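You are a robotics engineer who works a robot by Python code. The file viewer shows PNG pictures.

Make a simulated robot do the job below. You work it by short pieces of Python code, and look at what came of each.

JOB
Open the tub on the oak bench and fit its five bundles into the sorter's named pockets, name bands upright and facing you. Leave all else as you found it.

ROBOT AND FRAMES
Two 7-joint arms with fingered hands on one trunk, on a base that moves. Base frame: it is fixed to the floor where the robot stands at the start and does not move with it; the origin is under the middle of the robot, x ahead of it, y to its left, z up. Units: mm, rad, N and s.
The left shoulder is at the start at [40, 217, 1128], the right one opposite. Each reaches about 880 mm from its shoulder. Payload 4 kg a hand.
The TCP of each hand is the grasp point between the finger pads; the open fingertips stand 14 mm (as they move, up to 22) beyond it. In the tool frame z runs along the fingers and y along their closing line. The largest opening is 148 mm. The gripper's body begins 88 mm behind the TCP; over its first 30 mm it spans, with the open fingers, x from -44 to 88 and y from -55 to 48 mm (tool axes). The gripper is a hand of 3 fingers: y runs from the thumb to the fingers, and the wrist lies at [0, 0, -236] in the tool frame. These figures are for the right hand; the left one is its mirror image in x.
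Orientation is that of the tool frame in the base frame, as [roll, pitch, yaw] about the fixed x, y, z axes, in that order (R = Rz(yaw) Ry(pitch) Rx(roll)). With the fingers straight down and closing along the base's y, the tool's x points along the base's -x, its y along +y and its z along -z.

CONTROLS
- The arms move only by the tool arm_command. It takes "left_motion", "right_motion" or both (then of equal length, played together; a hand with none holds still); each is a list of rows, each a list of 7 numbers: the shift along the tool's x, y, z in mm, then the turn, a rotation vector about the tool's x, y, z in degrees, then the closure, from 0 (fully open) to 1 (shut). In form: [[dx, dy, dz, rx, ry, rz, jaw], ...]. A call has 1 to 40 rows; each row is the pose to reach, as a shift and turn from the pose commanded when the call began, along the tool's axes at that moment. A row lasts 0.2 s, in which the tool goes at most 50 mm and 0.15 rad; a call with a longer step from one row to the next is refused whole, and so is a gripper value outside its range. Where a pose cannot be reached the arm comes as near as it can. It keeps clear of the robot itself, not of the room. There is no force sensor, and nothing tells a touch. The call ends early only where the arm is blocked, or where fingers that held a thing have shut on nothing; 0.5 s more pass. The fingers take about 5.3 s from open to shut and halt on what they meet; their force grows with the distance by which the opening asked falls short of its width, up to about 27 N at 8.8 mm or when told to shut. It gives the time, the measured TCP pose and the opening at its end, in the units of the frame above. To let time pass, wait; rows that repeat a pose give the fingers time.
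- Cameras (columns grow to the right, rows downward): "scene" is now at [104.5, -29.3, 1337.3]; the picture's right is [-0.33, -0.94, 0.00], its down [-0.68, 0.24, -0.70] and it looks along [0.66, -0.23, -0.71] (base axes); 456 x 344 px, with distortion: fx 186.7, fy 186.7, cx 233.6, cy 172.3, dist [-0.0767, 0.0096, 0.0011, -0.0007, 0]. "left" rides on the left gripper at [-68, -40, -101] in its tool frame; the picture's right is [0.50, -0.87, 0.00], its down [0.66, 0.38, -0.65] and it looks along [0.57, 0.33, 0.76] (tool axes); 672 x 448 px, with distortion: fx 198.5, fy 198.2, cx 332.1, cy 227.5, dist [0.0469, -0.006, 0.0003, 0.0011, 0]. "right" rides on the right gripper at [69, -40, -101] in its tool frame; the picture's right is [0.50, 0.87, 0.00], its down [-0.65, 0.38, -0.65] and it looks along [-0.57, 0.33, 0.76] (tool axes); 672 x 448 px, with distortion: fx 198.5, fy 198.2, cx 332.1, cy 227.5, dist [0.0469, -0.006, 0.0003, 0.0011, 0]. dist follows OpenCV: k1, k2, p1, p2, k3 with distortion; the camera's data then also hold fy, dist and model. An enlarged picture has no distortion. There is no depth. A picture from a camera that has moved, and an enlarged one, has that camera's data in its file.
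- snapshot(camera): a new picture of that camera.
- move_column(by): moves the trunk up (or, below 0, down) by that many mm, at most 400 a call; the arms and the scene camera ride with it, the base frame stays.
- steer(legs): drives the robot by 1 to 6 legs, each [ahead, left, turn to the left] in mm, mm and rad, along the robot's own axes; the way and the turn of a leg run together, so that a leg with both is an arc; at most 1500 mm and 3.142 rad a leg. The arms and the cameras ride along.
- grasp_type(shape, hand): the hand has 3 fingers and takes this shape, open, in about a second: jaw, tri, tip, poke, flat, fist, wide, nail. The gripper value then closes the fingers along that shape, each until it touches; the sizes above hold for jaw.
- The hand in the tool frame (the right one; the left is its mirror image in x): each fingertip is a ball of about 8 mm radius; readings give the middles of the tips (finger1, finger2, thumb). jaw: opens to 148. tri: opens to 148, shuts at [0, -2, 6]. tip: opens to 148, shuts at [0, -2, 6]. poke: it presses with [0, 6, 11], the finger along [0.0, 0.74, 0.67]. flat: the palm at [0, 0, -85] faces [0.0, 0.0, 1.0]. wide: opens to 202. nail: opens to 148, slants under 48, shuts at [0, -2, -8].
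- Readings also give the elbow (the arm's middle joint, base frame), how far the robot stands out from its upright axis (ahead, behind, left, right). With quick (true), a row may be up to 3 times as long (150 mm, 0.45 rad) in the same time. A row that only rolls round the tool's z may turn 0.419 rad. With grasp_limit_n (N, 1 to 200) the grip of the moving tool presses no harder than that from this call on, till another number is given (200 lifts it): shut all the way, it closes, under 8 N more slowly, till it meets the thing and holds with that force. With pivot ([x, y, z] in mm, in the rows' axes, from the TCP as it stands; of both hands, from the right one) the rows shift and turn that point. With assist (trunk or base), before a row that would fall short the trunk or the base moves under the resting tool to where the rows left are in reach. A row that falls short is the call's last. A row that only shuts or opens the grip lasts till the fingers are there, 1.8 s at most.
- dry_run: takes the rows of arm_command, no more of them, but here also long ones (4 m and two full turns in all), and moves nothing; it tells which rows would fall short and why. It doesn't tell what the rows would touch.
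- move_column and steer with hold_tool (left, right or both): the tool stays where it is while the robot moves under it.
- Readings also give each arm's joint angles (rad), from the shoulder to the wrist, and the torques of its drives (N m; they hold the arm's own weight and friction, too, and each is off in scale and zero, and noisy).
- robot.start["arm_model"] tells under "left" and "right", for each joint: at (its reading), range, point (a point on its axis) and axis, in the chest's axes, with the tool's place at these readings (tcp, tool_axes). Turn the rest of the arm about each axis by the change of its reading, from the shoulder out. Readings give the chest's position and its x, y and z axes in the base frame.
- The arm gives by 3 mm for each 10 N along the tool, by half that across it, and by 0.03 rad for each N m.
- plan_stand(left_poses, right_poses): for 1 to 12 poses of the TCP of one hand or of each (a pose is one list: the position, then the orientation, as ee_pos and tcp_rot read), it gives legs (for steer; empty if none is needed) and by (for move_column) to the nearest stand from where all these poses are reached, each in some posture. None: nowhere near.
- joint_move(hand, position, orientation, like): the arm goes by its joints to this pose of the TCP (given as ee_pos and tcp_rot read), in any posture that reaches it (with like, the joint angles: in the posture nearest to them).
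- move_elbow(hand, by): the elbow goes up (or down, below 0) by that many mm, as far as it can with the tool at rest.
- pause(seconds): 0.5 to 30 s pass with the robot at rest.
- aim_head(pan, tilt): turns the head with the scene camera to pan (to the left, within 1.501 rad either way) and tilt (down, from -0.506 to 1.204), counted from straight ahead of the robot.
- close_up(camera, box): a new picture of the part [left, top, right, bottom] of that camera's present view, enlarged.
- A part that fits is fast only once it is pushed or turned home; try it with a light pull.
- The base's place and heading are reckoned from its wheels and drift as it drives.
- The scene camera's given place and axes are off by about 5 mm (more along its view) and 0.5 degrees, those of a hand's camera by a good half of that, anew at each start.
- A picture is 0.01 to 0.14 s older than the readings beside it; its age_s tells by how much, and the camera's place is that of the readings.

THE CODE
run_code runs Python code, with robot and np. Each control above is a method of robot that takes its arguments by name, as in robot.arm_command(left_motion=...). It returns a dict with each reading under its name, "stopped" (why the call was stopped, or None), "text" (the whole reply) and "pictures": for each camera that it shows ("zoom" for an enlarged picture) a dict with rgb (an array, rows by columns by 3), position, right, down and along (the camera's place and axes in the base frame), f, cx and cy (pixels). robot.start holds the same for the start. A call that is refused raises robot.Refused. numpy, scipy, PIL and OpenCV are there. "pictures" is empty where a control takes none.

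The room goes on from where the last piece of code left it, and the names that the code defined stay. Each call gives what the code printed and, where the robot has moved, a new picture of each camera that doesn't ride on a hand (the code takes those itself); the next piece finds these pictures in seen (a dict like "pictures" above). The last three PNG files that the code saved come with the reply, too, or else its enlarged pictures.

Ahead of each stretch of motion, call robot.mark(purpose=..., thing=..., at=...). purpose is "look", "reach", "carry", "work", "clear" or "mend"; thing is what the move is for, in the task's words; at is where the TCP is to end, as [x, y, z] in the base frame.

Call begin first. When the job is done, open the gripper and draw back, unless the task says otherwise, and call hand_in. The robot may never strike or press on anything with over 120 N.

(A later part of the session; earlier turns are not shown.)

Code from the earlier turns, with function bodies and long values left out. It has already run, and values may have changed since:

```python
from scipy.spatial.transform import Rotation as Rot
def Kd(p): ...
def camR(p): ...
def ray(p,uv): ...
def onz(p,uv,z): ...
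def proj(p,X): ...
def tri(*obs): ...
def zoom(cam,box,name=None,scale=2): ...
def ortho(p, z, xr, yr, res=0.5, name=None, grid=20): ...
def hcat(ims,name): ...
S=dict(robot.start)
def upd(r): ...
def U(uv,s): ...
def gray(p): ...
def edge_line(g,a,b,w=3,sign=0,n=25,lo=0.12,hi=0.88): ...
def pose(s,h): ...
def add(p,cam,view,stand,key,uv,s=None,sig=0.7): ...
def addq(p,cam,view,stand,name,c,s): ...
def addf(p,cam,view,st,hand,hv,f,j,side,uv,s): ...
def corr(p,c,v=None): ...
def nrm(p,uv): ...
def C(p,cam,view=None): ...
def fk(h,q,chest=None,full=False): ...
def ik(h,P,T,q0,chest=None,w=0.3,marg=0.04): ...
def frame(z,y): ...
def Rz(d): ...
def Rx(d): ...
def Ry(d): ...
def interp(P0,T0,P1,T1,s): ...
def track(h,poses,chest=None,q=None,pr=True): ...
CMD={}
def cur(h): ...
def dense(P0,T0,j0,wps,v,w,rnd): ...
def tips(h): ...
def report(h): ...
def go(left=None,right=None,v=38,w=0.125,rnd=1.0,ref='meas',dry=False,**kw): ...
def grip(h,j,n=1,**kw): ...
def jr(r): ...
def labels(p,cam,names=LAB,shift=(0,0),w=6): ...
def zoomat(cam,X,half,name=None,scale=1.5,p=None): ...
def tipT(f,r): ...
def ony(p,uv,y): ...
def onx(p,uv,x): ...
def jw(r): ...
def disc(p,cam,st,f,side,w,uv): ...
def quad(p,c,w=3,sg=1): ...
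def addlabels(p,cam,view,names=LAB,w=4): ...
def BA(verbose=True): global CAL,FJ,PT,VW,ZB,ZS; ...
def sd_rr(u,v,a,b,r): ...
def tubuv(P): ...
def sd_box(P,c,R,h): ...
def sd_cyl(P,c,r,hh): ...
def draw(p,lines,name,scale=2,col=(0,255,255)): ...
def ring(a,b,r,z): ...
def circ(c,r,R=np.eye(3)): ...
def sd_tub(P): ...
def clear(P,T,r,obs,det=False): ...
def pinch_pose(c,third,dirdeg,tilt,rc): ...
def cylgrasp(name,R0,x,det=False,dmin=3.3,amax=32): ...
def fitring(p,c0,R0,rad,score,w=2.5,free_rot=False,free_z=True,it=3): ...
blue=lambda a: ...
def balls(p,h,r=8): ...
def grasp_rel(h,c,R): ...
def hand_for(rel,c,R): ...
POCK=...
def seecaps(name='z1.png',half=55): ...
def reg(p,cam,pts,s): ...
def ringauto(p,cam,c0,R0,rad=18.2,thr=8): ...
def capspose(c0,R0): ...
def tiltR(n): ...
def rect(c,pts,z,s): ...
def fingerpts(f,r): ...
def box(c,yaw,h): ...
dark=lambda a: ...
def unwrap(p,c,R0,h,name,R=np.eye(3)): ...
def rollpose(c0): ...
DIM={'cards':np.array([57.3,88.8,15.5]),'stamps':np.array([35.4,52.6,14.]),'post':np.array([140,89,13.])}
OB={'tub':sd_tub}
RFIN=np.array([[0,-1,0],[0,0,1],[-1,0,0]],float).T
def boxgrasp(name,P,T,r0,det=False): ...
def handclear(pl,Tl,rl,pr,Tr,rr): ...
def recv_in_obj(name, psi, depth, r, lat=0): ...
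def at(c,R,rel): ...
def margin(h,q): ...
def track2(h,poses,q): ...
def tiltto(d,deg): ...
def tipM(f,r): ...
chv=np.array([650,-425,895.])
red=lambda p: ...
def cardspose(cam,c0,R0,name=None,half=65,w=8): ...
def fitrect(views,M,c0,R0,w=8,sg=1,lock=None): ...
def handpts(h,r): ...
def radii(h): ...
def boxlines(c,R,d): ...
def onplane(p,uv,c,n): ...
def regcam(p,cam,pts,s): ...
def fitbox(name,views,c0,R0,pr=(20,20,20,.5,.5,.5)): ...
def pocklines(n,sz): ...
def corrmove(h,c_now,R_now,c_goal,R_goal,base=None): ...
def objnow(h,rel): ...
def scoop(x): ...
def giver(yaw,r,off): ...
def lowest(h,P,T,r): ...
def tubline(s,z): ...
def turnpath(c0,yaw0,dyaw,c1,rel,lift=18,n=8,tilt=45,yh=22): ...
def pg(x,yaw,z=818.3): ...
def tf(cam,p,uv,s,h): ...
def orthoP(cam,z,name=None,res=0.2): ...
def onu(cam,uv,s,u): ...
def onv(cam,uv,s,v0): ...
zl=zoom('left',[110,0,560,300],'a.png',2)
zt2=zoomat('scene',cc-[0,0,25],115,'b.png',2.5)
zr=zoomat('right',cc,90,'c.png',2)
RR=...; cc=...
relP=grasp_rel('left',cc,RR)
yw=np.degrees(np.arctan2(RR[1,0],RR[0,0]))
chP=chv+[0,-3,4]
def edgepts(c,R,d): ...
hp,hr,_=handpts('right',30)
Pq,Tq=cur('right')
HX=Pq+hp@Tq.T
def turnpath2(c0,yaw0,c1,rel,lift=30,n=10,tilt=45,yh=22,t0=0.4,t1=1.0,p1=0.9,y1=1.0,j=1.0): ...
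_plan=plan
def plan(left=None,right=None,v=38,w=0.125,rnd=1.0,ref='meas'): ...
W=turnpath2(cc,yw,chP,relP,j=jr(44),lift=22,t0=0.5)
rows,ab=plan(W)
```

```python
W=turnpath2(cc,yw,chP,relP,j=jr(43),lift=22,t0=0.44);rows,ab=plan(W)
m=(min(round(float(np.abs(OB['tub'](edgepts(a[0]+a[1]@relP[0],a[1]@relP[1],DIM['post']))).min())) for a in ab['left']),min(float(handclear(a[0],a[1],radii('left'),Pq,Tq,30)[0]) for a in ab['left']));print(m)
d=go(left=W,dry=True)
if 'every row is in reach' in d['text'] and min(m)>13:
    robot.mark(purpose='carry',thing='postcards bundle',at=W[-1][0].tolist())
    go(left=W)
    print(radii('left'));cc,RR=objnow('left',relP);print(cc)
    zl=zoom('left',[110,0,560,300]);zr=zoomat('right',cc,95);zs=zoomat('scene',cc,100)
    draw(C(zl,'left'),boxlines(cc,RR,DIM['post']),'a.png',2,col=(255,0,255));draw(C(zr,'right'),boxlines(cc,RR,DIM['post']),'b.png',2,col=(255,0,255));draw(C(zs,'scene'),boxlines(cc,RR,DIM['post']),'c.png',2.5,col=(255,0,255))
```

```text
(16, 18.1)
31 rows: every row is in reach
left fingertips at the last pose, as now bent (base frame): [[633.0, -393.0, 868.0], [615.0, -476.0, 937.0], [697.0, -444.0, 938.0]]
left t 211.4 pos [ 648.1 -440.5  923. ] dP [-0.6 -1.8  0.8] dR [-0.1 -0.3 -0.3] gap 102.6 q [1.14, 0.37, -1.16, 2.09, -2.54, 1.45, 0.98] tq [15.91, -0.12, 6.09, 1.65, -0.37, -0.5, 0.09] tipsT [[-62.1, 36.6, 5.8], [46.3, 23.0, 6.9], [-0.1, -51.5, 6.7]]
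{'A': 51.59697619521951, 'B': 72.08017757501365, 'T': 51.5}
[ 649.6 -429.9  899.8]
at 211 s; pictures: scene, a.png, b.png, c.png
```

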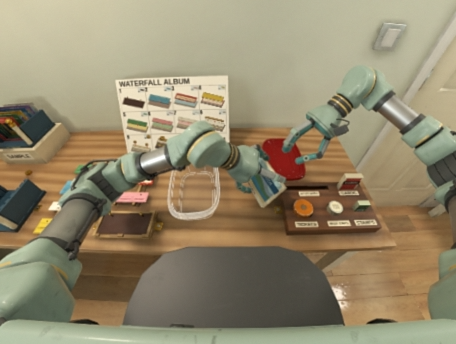

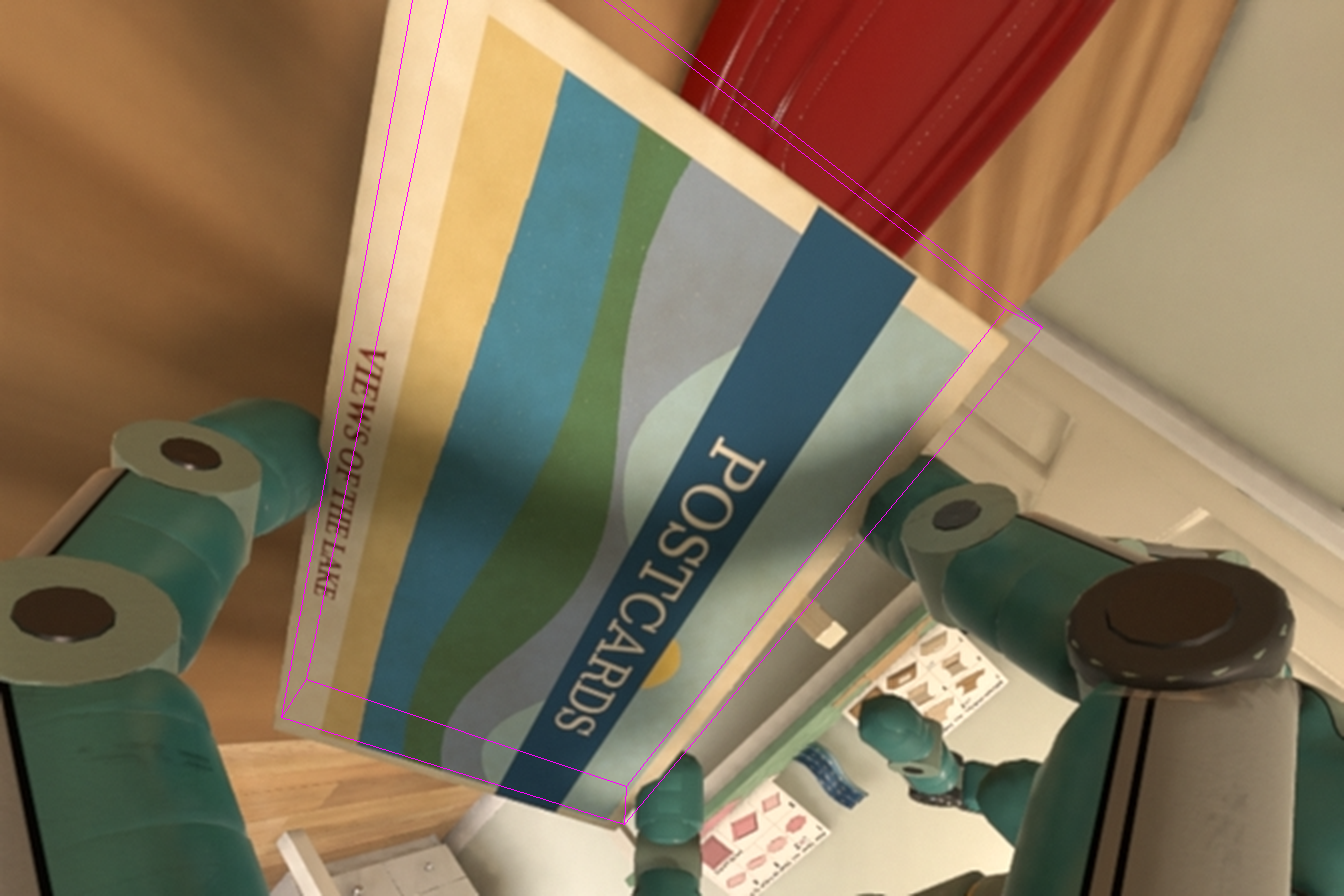

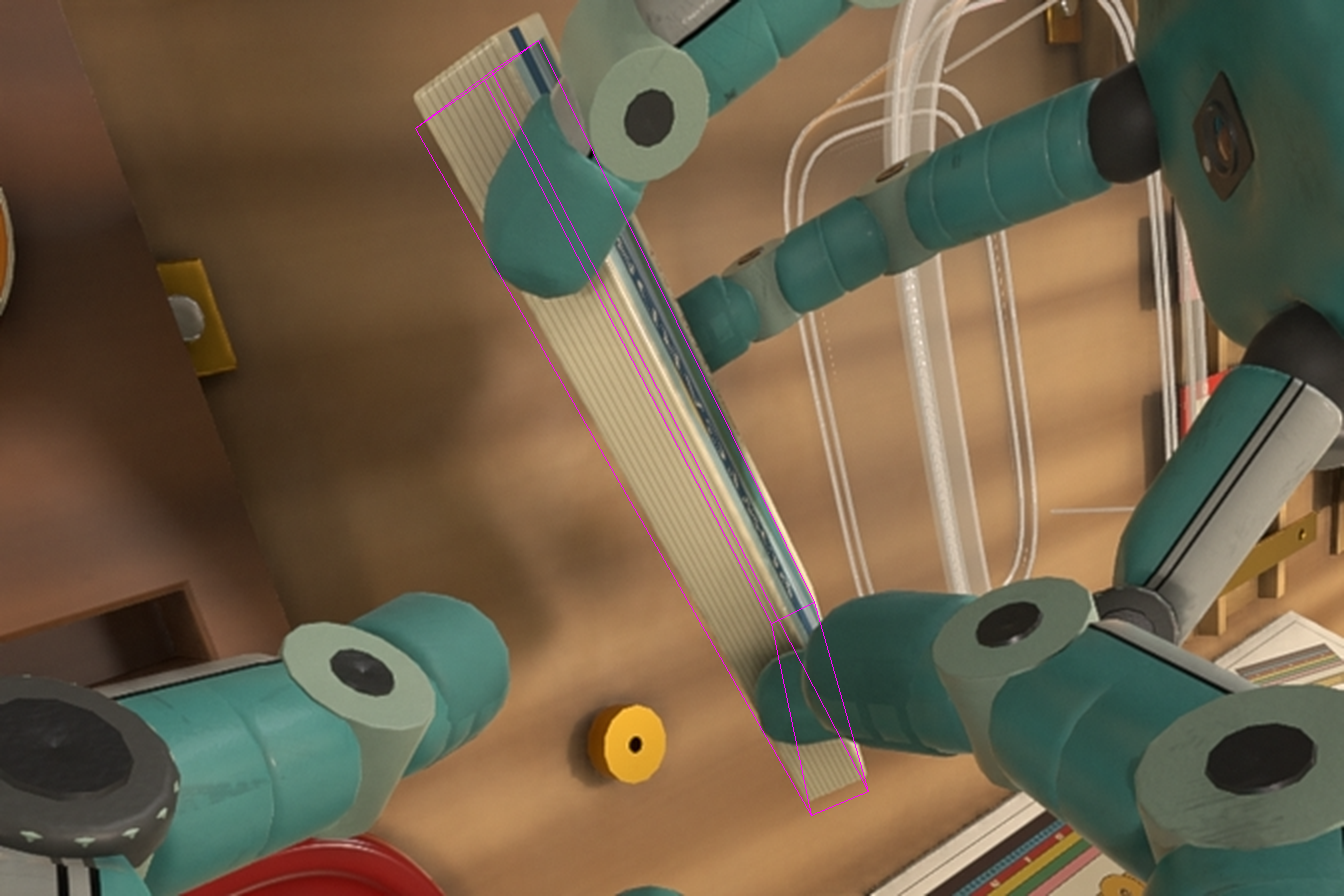

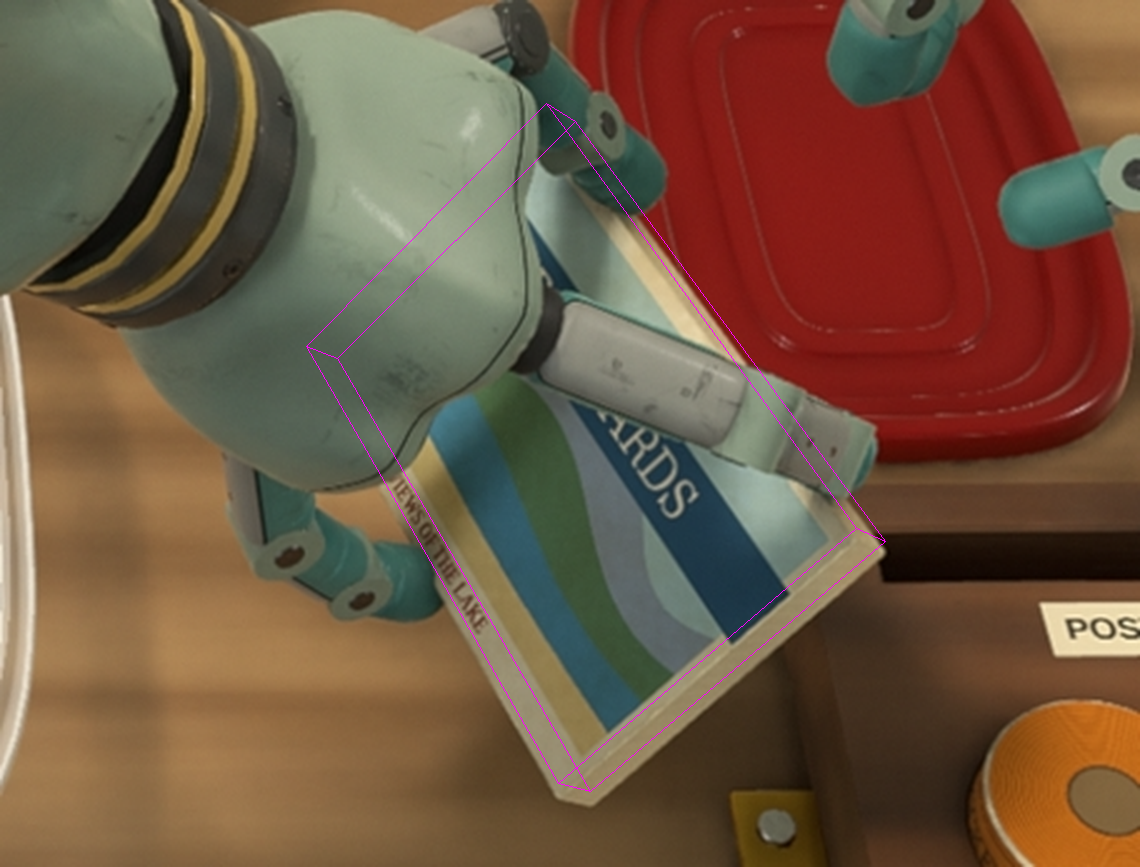

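```python
vl=(C(zl,'left'),{(1,-1,1):(273,729),(1,1,1):(616,828),(-1,1,1):(1009,340)},2)
vr=(C(zr,'right'),{(1,1,-1):(412,96),(1,-1,1):(539,11),(-1,1,-1):(806,801),(-1,1,1):(866,777)},2)
vs=(C(zs,'scene'),{(1,-1,1):(557,799),(1,-1,-1):(591,808),(1,1,-1):(887,553)},2.5)
fitbox('post',[vr,vs],cc,RR)
cc,RR=fitbox('post',[vl,vr,vs],cc,RR)
print((tips('left')-cc)@RR)
relR=recv_in_obj('post',30,31,18);Pr,Tr=at(cc,RR,relR);Pl,Tl=cur('left');rl=radii('left')
print(Pr,[handclear(Pl,Tl,rl,Pr-Tr[:,2]*d,Tr,29) for d in (80,60,40,20,0)],[handclear(Pl,Tl,rl,Pr,Tr,r) for r in (20,10)])
print([handclear(Pl-Tl[:,2]*d,Tl,r,Pr,Tr,16) for r in (65,80) for d in (0,15,30,45)])
d=go(right=[(Pr,Tr)],dry=True);track('right',[(Pr,Tr)]);
```

```text
fitbox [ 645.6 -429.4  900. ] rot vs guess [ 0.3  0.7 -0.1] res mm [0.1, 0.1, 0.4, 0.6, 0.4, 0.6, 0.1]
fitbox [ 645.8 -429.1  899.3] rot vs guess [0.3 0.8 0.2] res mm [0.6, 1.0, 1.0, 0.7, 0.6, 0.4, 0.8, 0.2, 0.4, 0.2]
[[  0.2 -47.2   2.1]
 [ 46.4  51.8   2.2]
 [-41.4  52.2   2.5]]
[ 652.6 -445.9  908.4] [(np.float64(32.1), 'T', 'B'), (np.float64(17.9), 'T', 'B'), (np.float64(11.9), 'T', 'B'), (np.float64(14.1), 'T', 'B'), (np.float64(16.6), 'A', 'T')] [(np.float64(14.3), 'T', 'B'), (np.float64(12.3), 'T', 'B')]
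[(np.float64(16.7), 'T', 'B'), (np.float64(30.9), 'T', 'B'), (np.float64(36.4), 'T', 'A'), (np.float64(36.1), 'T', 'A'), (np.float64(23.4), 'T', 'B'), (np.float64(35.6), 'T', 'B'), (np.float64(38.3), 'A', 'cam'), (np.float64(38.7), 'A', 'cam')]
5 rows: every row is in reach
right fingertips at the last pose, as now bent (base frame): [[641.0, -422.0, 927.0], [677.0, -442.0, 895.0], [630.0, -461.0, 895.0]]
right [ 652.6 -445.9  908.4] err 0.0 max 0.0 [1.19, 0.72, -1.13, 1.62, -1.65, 1.7, 2.54] elbow [ 505.6 -779.2 1030. ]
at 211 s; pictures: scene
```

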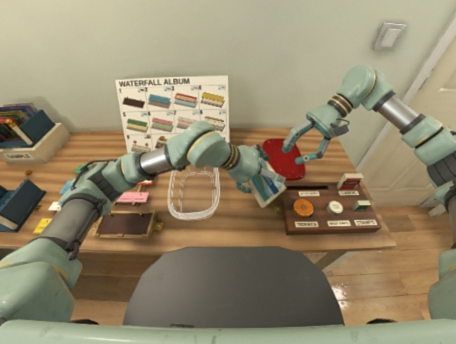

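```python
robot.mark(purpose='reach',thing='postcards bundle',at=Pr.tolist())
go(right=[(Pr-Tr[:,2]*62,Tr,jr(30),25),(Pr-Tr[:,2]*14,Tr,jr(30),18),(Pr,Tr,jr(28),8)])
tq=(tips('right')-cc)@RR;print('tips in obj',tq)
if abs(tq[:,0].mean())<4 and abs(tq[:,2].mean()+6.2)<2.5:
    grip('right',1.0,2,grasp_limit_n=16)
print('tips in obj',(tips('right')-cc)@RR,'left',(tips('left')-cc)@RR,radii('right'))
zl=zoom('left',[110,30,560,330],'a.png',1.5);zr=zoomat('right',cc,95,'b.png',2)
```

```text
right t 213.7 pos [ 649.4 -446.9  909.2] dP [-3.2 -1.   0.8] dR [0.1 0.  0.2] gap 40.8 q [1.19, 0.73, -1.13, 1.65, -1.65, 1.69, 2.56] tq [15.85, 0.06, 6.27, 2.1, 0.62, 0.16, -0.01] tipsT [[23.8, 13.8, 6.3], [-24.3, 14.0, 5.4], [0.4, -27.6, 5.9]]
tips in obj [[  3.4  13.4  22. ]
 [-20.9  14.1 -19.5]
 [ 27.5  13.7 -19. ]]
right t 216.5 pos [ 649.5 -446.6  908.8] dP [-3.1 -0.7  0.4] dR [0.2 0.1 0.4] gap 12.7 q [1.19, 0.73, -1.13, 1.65, -1.65, 1.69, 2.56] tq [16.21, 0.77, 6.67, 2.26, 0.8, 0.25, 0.03] tipsT [[16.6, 9.6, 4.4], [-6.7, -0.3, 3.1], [0.1, -9.7, 3.6]]
tips in obj [[  3.3  14.8  13.6]
 [  0.1  16.  -11.5]
 [ 11.6  15.6 -10.4]] left [[  0.2 -47.    3. ]
 [ 46.9  51.7   2.6]
 [-40.8  52.    3.5]] {'A': 19.176021702821682, 'B': 5.65237020535574, 'T': 9.7}
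at 217 s; pictures: scene, a.png, b.png
```

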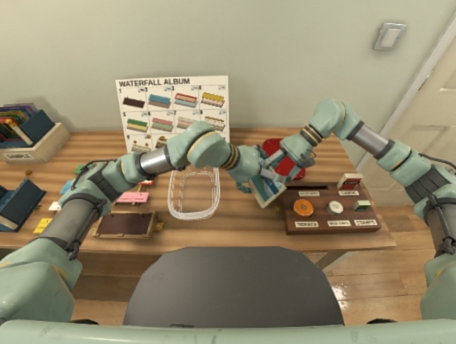

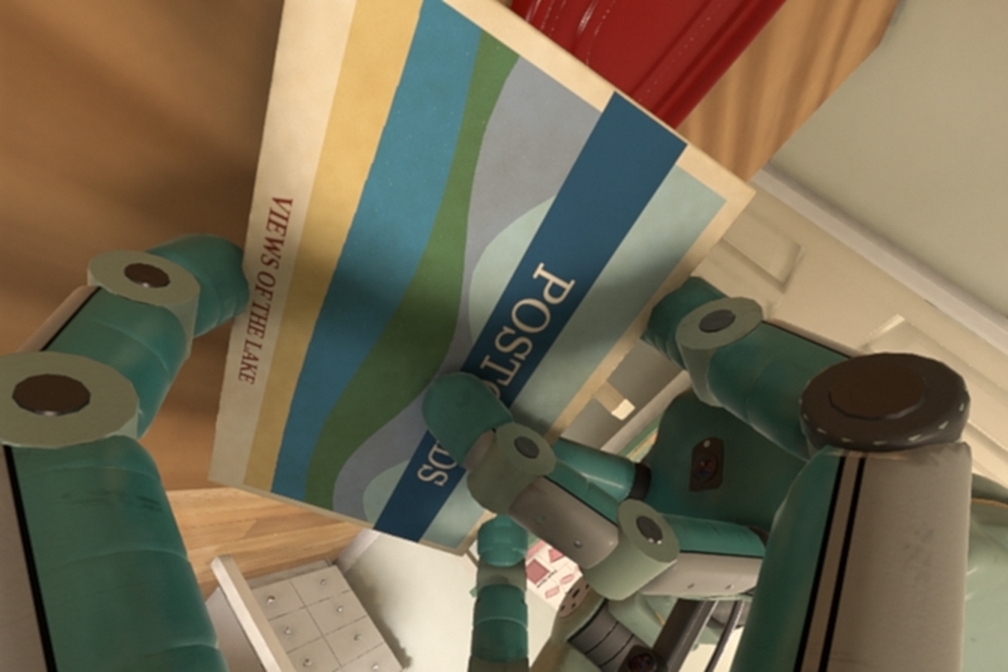

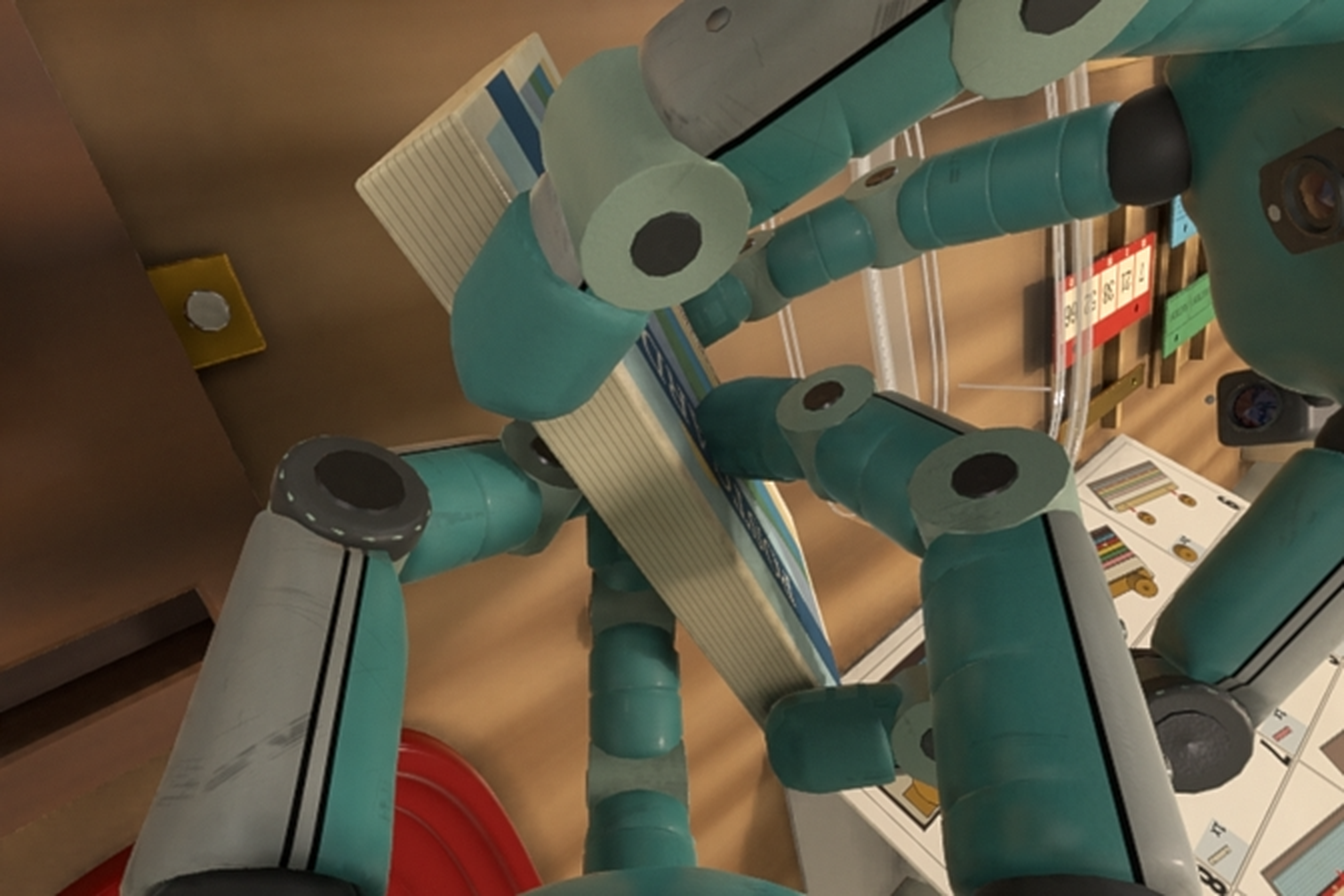

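```python
relP2=grasp_rel('right',cc+RR[:,2]*1.0,RR)
Pl,Tl=cur('left')
robot.mark(purpose='clear',thing='postcards bundle',at=(Pl-Tl[:,2]*60).tolist())
grip('left',jr(80),3,grasp_limit_n=3)
print(radii('left'),radii('right'),S['right_fingertips'])
print('left',(tips('left')-cc)@RR)
zl=zoom('left',[110,30,560,330],'a.png',2);zr=zoomat('right',cc,95,'b.png',2);zs=zoomat('scene',cc,100,'c.png',2.5)
```

```text
left t 218.4 pos [ 647.9 -440.2  922.8] dP [-0.8 -1.5  0.6] dR [-0.1 -0.3 -0.3] gap 143.4 q [1.14, 0.37, -1.17, 2.09, -2.54, 1.46, 0.98] tq [15.99, -0.71, 6.14, 1.1, -0.25, -0.4, 0.04] tipsT [[-69.6, 39.1, 5.0], [69.0, 39.2, 5.6], [-0.1, -80.1, 5.3]]
{'A': 79.35575286112628, 'B': 79.82536810339693, 'T': 80.1} {'A': 19.176021702821682, 'B': 5.189934640057525, 'T': 9.3} [[16.6, 9.6, 4.4], [-5.3, 1.2, 5.1], [-0.3, -9.3, 4.0]]
left [[ -1.6 -55.3   3. ]
 [ 72.3  62.    3.7]
 [-65.5  67.    4.2]]
at 218 s; pictures: scene, a.png, b.png, c.png
```

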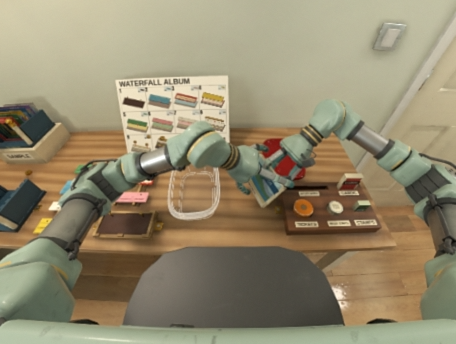

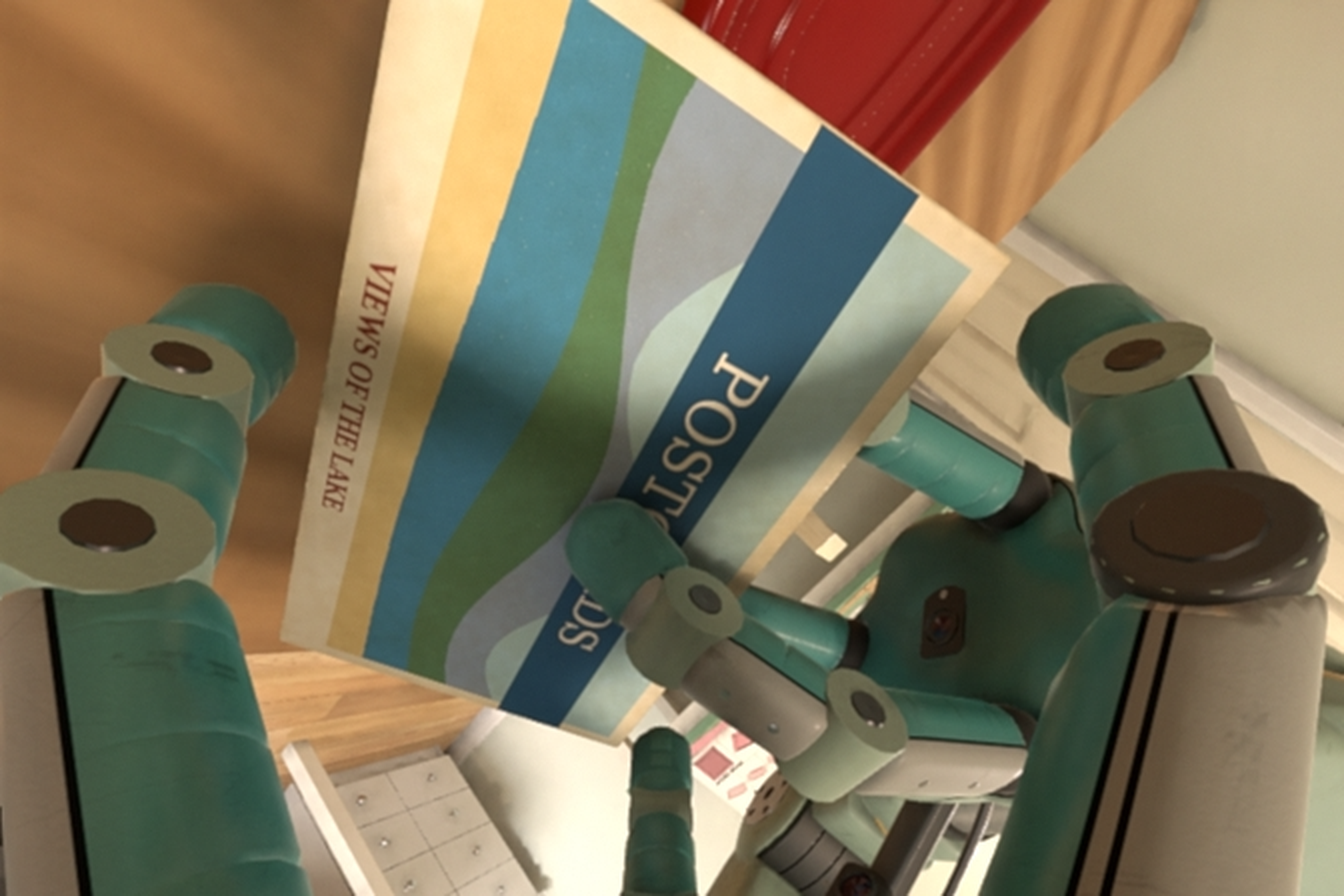

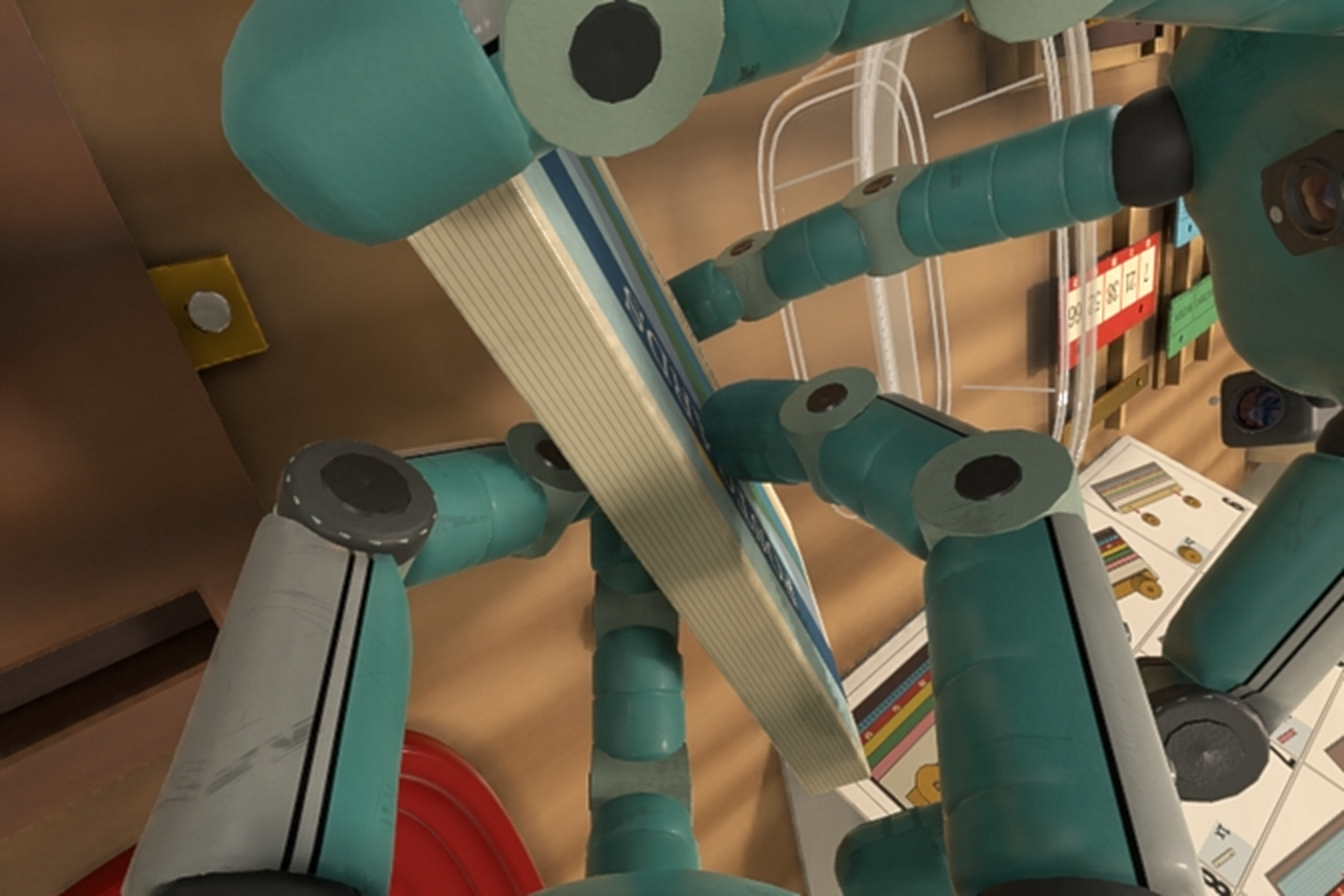

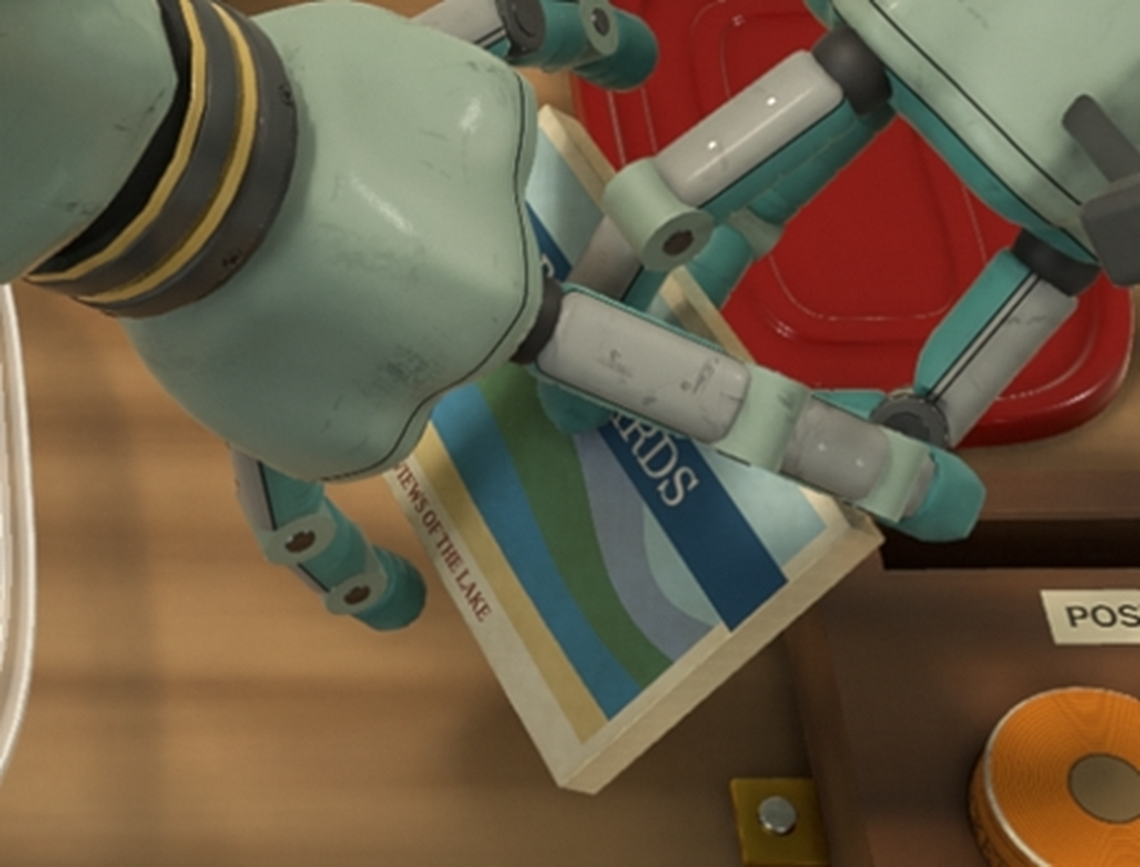

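```python
vl=(C(zl,'left'),{(1,-1,1):(279,641),(1,1,1):(619,747),(-1,1,1):(1011,257)},2)
vr=(C(zr,'right'),{(-1,1,-1):(809,797),(-1,1,1):(873,776)},2)
vs=(C(zs,'scene'),{(1,-1,1):(558,786),(1,-1,-1):(594,796),(1,1,-1):(885,542),(-1,1,1):(547,102),(-1,1,-1):(577,120)},2.5)
cc,RR=fitbox('post',[vl,vr,vs],cc,RR);relP2=grasp_rel('right',cc,RR)
cg=np.array([662.0,-590.0,ZS+44.3+11]);Pf,Tf=hand_for(relP2,cg,RFIN);Pq,Tq=cur('right');Pl0,Tl0=cur('left')
Rw=[(Pq-Tq[:,2]*3,Tq,1.0,1.0),(Pq+[6,-45,22],interp(Pq,Tq,Pf,Tf,0.22)[1],1.0,20),(Pf+[0,8,22],Tf,1.0),(Pf+[0,0,8],Tf,1.0,14),(Pf,Tf,1.0,7)]
Prest=np.array([590,-290,1030.])
Lw=[(Pl0-Tl0[:,2]*70,Tl0,jr(80),17),(Prest,Tl0,jr(80),9)]
rows,ab=plan(Lw,Rw);hp,hr,_=handpts('left',80)
print([float(handclear(a[0],a[1],80,b[0],b[1],14)[0]) for a,b in zip(ab['left'],ab['right'])][:9])
print([round(float((sd_box(a[0]+hp@a[1].T,b[0]+b[1]@relP2[0],b[1]@relP2[1],DIM['post']/2)-hr).min())) for a,b in zip(ab['left'],ab['right'])])
print([round(float(edgepts(b[0]+b[1]@relP2[0],b[1]@relP2[1],DIM['post'])[:,2].min())) for b in ab['right']])
d=go(left=Lw,right=Rw,dry=True)
```

```text
fitbox [ 645.5 -429.4  899.4] rot vs guess [-1.2 -0.3 -0.3] res mm [0.4, 0.5, 0.6, 1.6, 2.5, 0.8, 0.2, 0.3, 1.1, 0.9]
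[26.6, 36.8, 40.9, 43.0, 54.7, 58.3, 65.8, 76.1, 87.4]
[4, 9, 22, 37, 51, 59, 67, 77, 87, 98, 111, 124, 138, 153, 169, 181, 193, 209, 224, 233, 234]
[862, 863, 864, 864, 867, 870, 872, 872, 869, 866, 864, 863, 862, 862, 863, 864, 865, 859, 850, 846, 845]
21 rows: every row is in reach
left fingertips at the last pose, as now bent (base frame): [[571.0, -239.0, 969.0], [535.0, -343.0, 1053.0], [664.0, -294.0, 1057.0]]
right fingertips at the last pose, as now bent (base frame): [[650.0, -592.0, 904.0], [674.0, -588.0, 904.0], [674.0, -600.0, 905.0]]
at 218 s; pictures: scene
```

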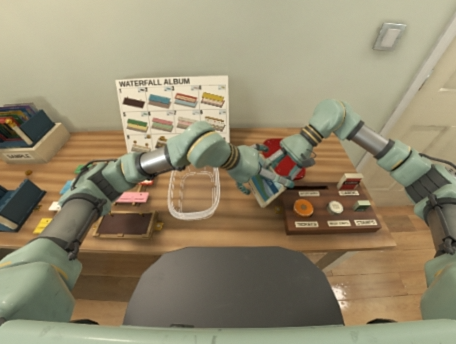

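```python
robot.mark(purpose='carry',thing='postcards bundle',at=(Pf-[0,0,39]).tolist())
go(left=Lw,right=Rw,grasp_limit_n=16)
c2,R2=objnow('right',relP2);print(c2,Rot.from_matrix(R2@RFIN.T).as_rotvec(degrees=True))
zf=zoomat('right',[*POCK['post'],ZS+35],125,'a.png',2);zs=zoomat('scene',[*POCK['post'],ZS+40],80,'b.png',2.5);zl=zoomat('left',[*POCK['post'],ZS+40],85,'c.png',2)
```

```text
left t 223.0 pos [ 589.6 -288.1 1030.5] dP [-0.4  1.9  0.5] dR [-0.1 -0.  -0. ] gap 143.4 q [1.26, 0.77, -0.86, 2.4, -2.13, 1.58, 0.93] tq [14.2, 1.77, 4.95, -1.49, -0.25, -0.36, 0.05] tipsT [[-69.6, 39.1, 5.0], [69.0, 39.2, 5.6], [-0.1, -80.1, 5.3]]
right t 223.0 pos [ 668.8 -591.5  908. ] dP [ 0.7  1.3 -0.4] dR [ 0.   0.2 -0.2] gap 12.1 q [1.65, 0.83, -1.62, 1.84, -2.13, 1.92, 1.42] tq [15.43, -3.18, 6.53, -0.19, 0.09, 0.11, -0.06] tipsT [[16.6, 9.6, 4.4], [-5.4, -0.1, 4.5], [-0.3, -9.3, 4.0]]
[ 662.6 -588.7  888.8] [ 0.   0.2 -0.2]
at 223 s; pictures: scene, a.png, b.png, c.png
```

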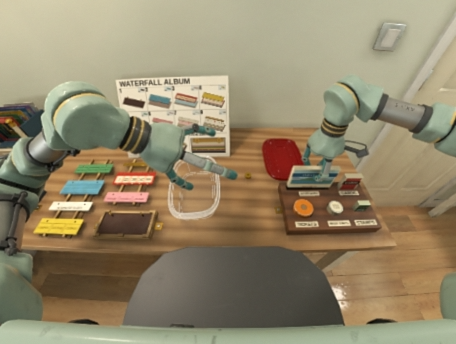

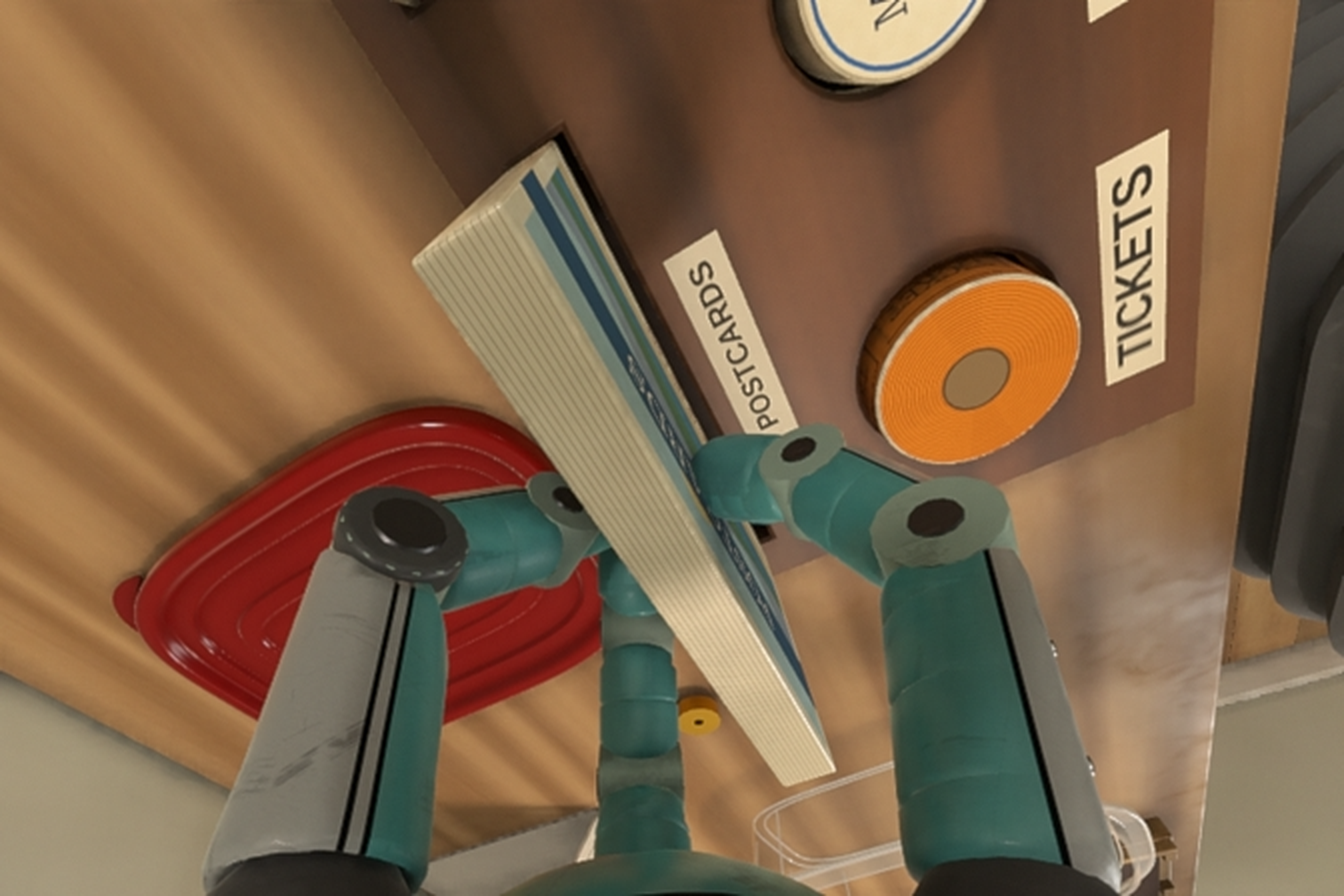

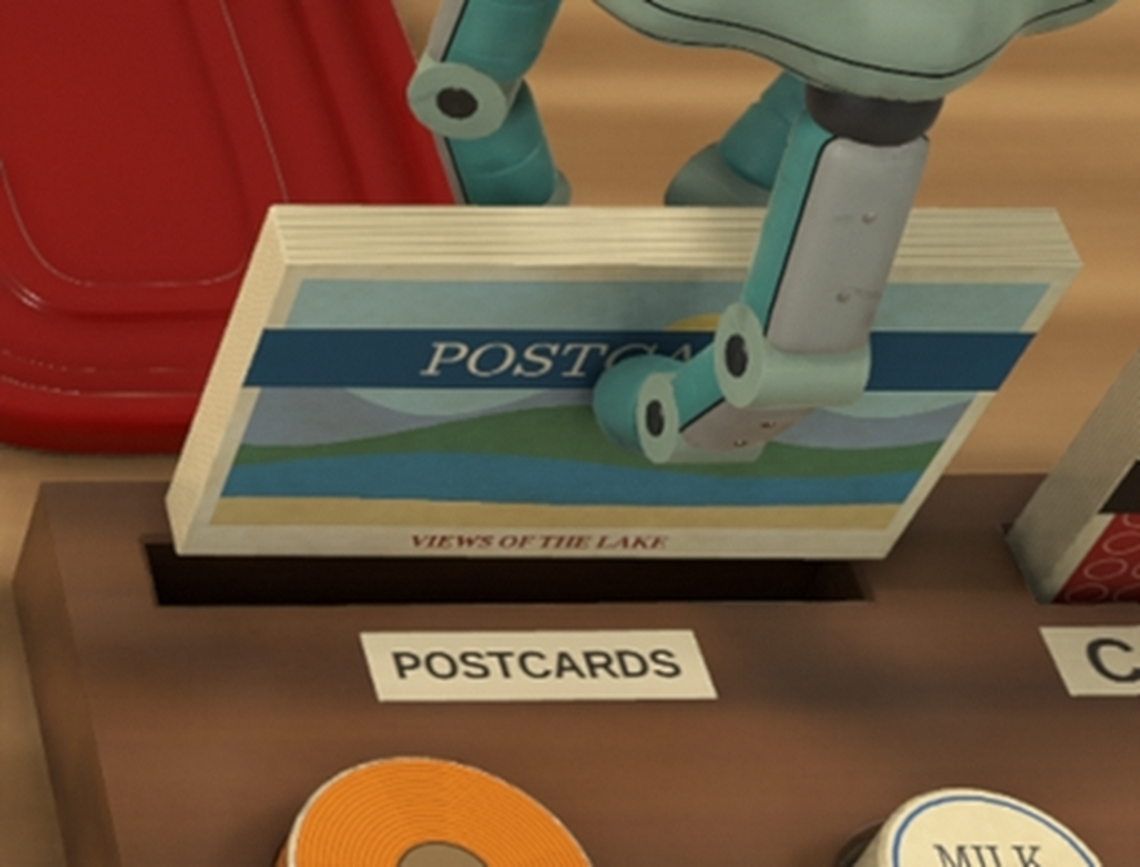

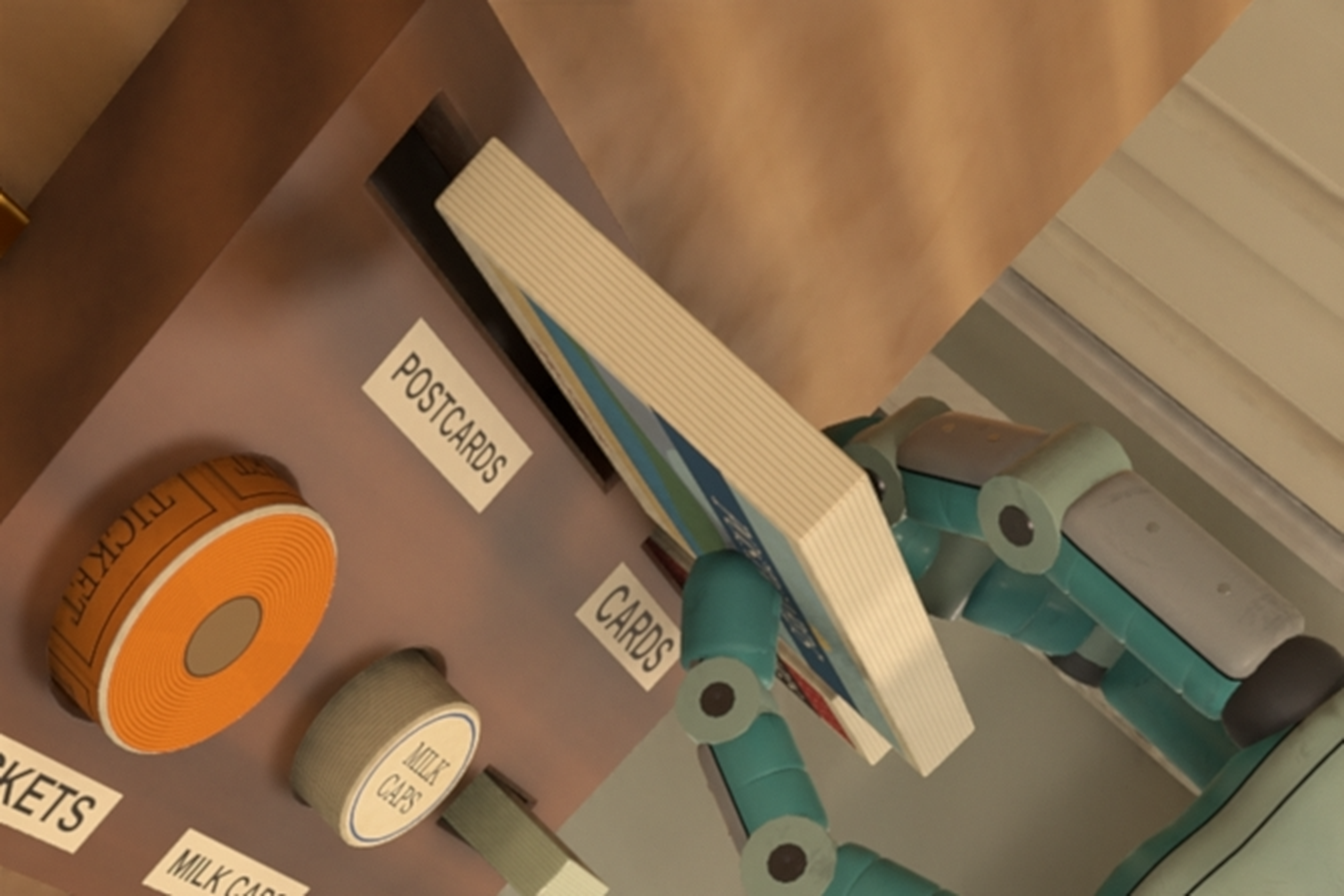

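```python
cf=regcam(zf,'right',dict(pcTR=(663,264),pcBR=(716,229),tiTR=(1096,168),tiBR=(1169,128),tiBL=(1165,360),tiTL=(1107,386),miTL=(1089,23)),2)
cs=regcam(zs,'scene',dict(pcTL=(359,632),pcTR=(693,630),pcBR=(718,698),pcBL=(379,701),caTL=(1039,627),caBL=(1072,696)),2.5)
cl=regcam(zl,'left',dict(pcTL=(422,317),pcBL=(361,387),pcBR=(480,514),pcTR=(533,453),caTL=(622,562),caBL=(574,614),caBR=(647,691),tiTR=(124,795),tiBR=(73,855),miTL=(189,828)),2)
Of={(1,1,-1):(411,262),(1,1,1):(497,203),(1,-1,1):(553,138),(-1,1,-1):(785,788),(-1,1,1):(837,770)}
Os={(-1,1,-1):(271,204),(-1,1,1):(286,262),(1,1,-1):(1057,208),(1,1,1):(1084,266),(-1,-1,-1):(164,500),(-1,-1,1):(177,556),(1,-1,1):(885,559)}
Ol={(-1,-1,-1):(494,135),(-1,-1,1):(433,204),(-1,1,1):(803,541),(-1,1,-1):(866,471),(1,1,1):(925,778),(1,1,-1):(976,728)}
c1,R1=fitbox('post',[(cf,Of,2),(cs,Os,2.5),(cl,Ol,2)],c2,RFIN);print('bottom',c1-R1[:,1]*44.3,[c1-R1[:,1]*44.3+s*70*R1[:,0] for s in(-1,1)])
print([onz(cf,U(u,2),ZS) for u in [(566,122),(779,539)]],[onz(cl,U(u,2),ZS) for u in [(441,88),(361,183),(607,495)]],[onz(cs,U(u,2.5),ZS) for u in [(136,534),(155,606),(877,602)]])
print(CMD['right'][0],cur('right')[0])
```

```text
reg rot [0.18, 0.19, -0.07] t [-0.8  0.2 -1.3] res 0.8
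reg rot [0.03, 0.01, 0.08] t [ 0.1 -0.6 -0.4] res 0.7
reg rot [-0.08, -0.15, -0.05] t [0.3 1.6 0. ] res 1.2
fitbox [ 662.8 -591.3  888.7] rot vs guess [-0.1 -0.7 -1.2] res mm [0.5, 0.5, 0.6, 0.6, 0.5, 0.3, 0.4, 0.3, 0.3, 0.8, 0.6, 0.2, 0.7, 0.5, 0.4, 0.3, 0.7, 0.5]
bottom [ 663.4 -591.4  844.4] [array([ 664.8, -521.4,  844.3]), array([ 661.9, -661.3,  844.6])]
[array([ 651.9, -662.4,  833.9]), array([ 652.2, -517.3,  833.9])] [array([ 671.5, -517. ,  833.9]), array([ 652.4, -516.6,  833.9]), array([ 652.6, -662.7,  833.9])] [array([ 671.1, -517.3,  833.9]), array([ 653.1, -517.7,  833.9]), array([ 652.5, -662.4,  833.9])]
[ 668.1 -592.8  908.4] [ 668.8 -591.5  908. ]
at 223 s; pictures: none, as the robot has not moved
```

```python
relP3=grasp_rel('right',c1,R1)
cg=np.array([661.8,-589.8,ZS+44.3+2.8])
Pn,Tn=corrmove('right',c1,R1,cg,RFIN)
robot.mark(purpose='carry',thing='postcards bundle',at=(Pn-[0,0,31]).tolist())
go(right=[(Pn,Tn,1.0,3.5)],ref='cmd',w=0.015)
c2,R2=objnow('right',relP3);print(c2,c2-R2[:,1]*44.3,Rot.from_matrix(R2@RFIN.T).as_rotvec(degrees=True))
zf=zoomat('right',[*POCK['post'],ZS+35],125,'a.png',2);zs=zoomat('scene',[*POCK['post'],ZS+40],80,'b.png',2.5);zl=zoomat('left',[*POCK['post'],ZS+40],85,'c.png',2)
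```

```text
right t 224.4 pos [ 669.2 -589.5  900.8] dP [1.8 1.8 0.2] dR [0.1 0.1 0.1] gap 12.1 q [1.63, 0.83, -1.62, 1.84, -2.12, 1.91, 1.4] tq [15.9, -2.66, 6.51, 0.54, 0.14, 0.1, -0.06] tipsT [[16.6, 9.6, 4.4], [-4.7, -0.1, 3.4], [-0.3, -9.3, 4.0]]
[ 663.  -589.3  881.6] [ 663.  -589.3  837.3] [ 0.1 -0.1  0.3]
at 224 s; pictures: scene, a.png, b.png, c.png
```

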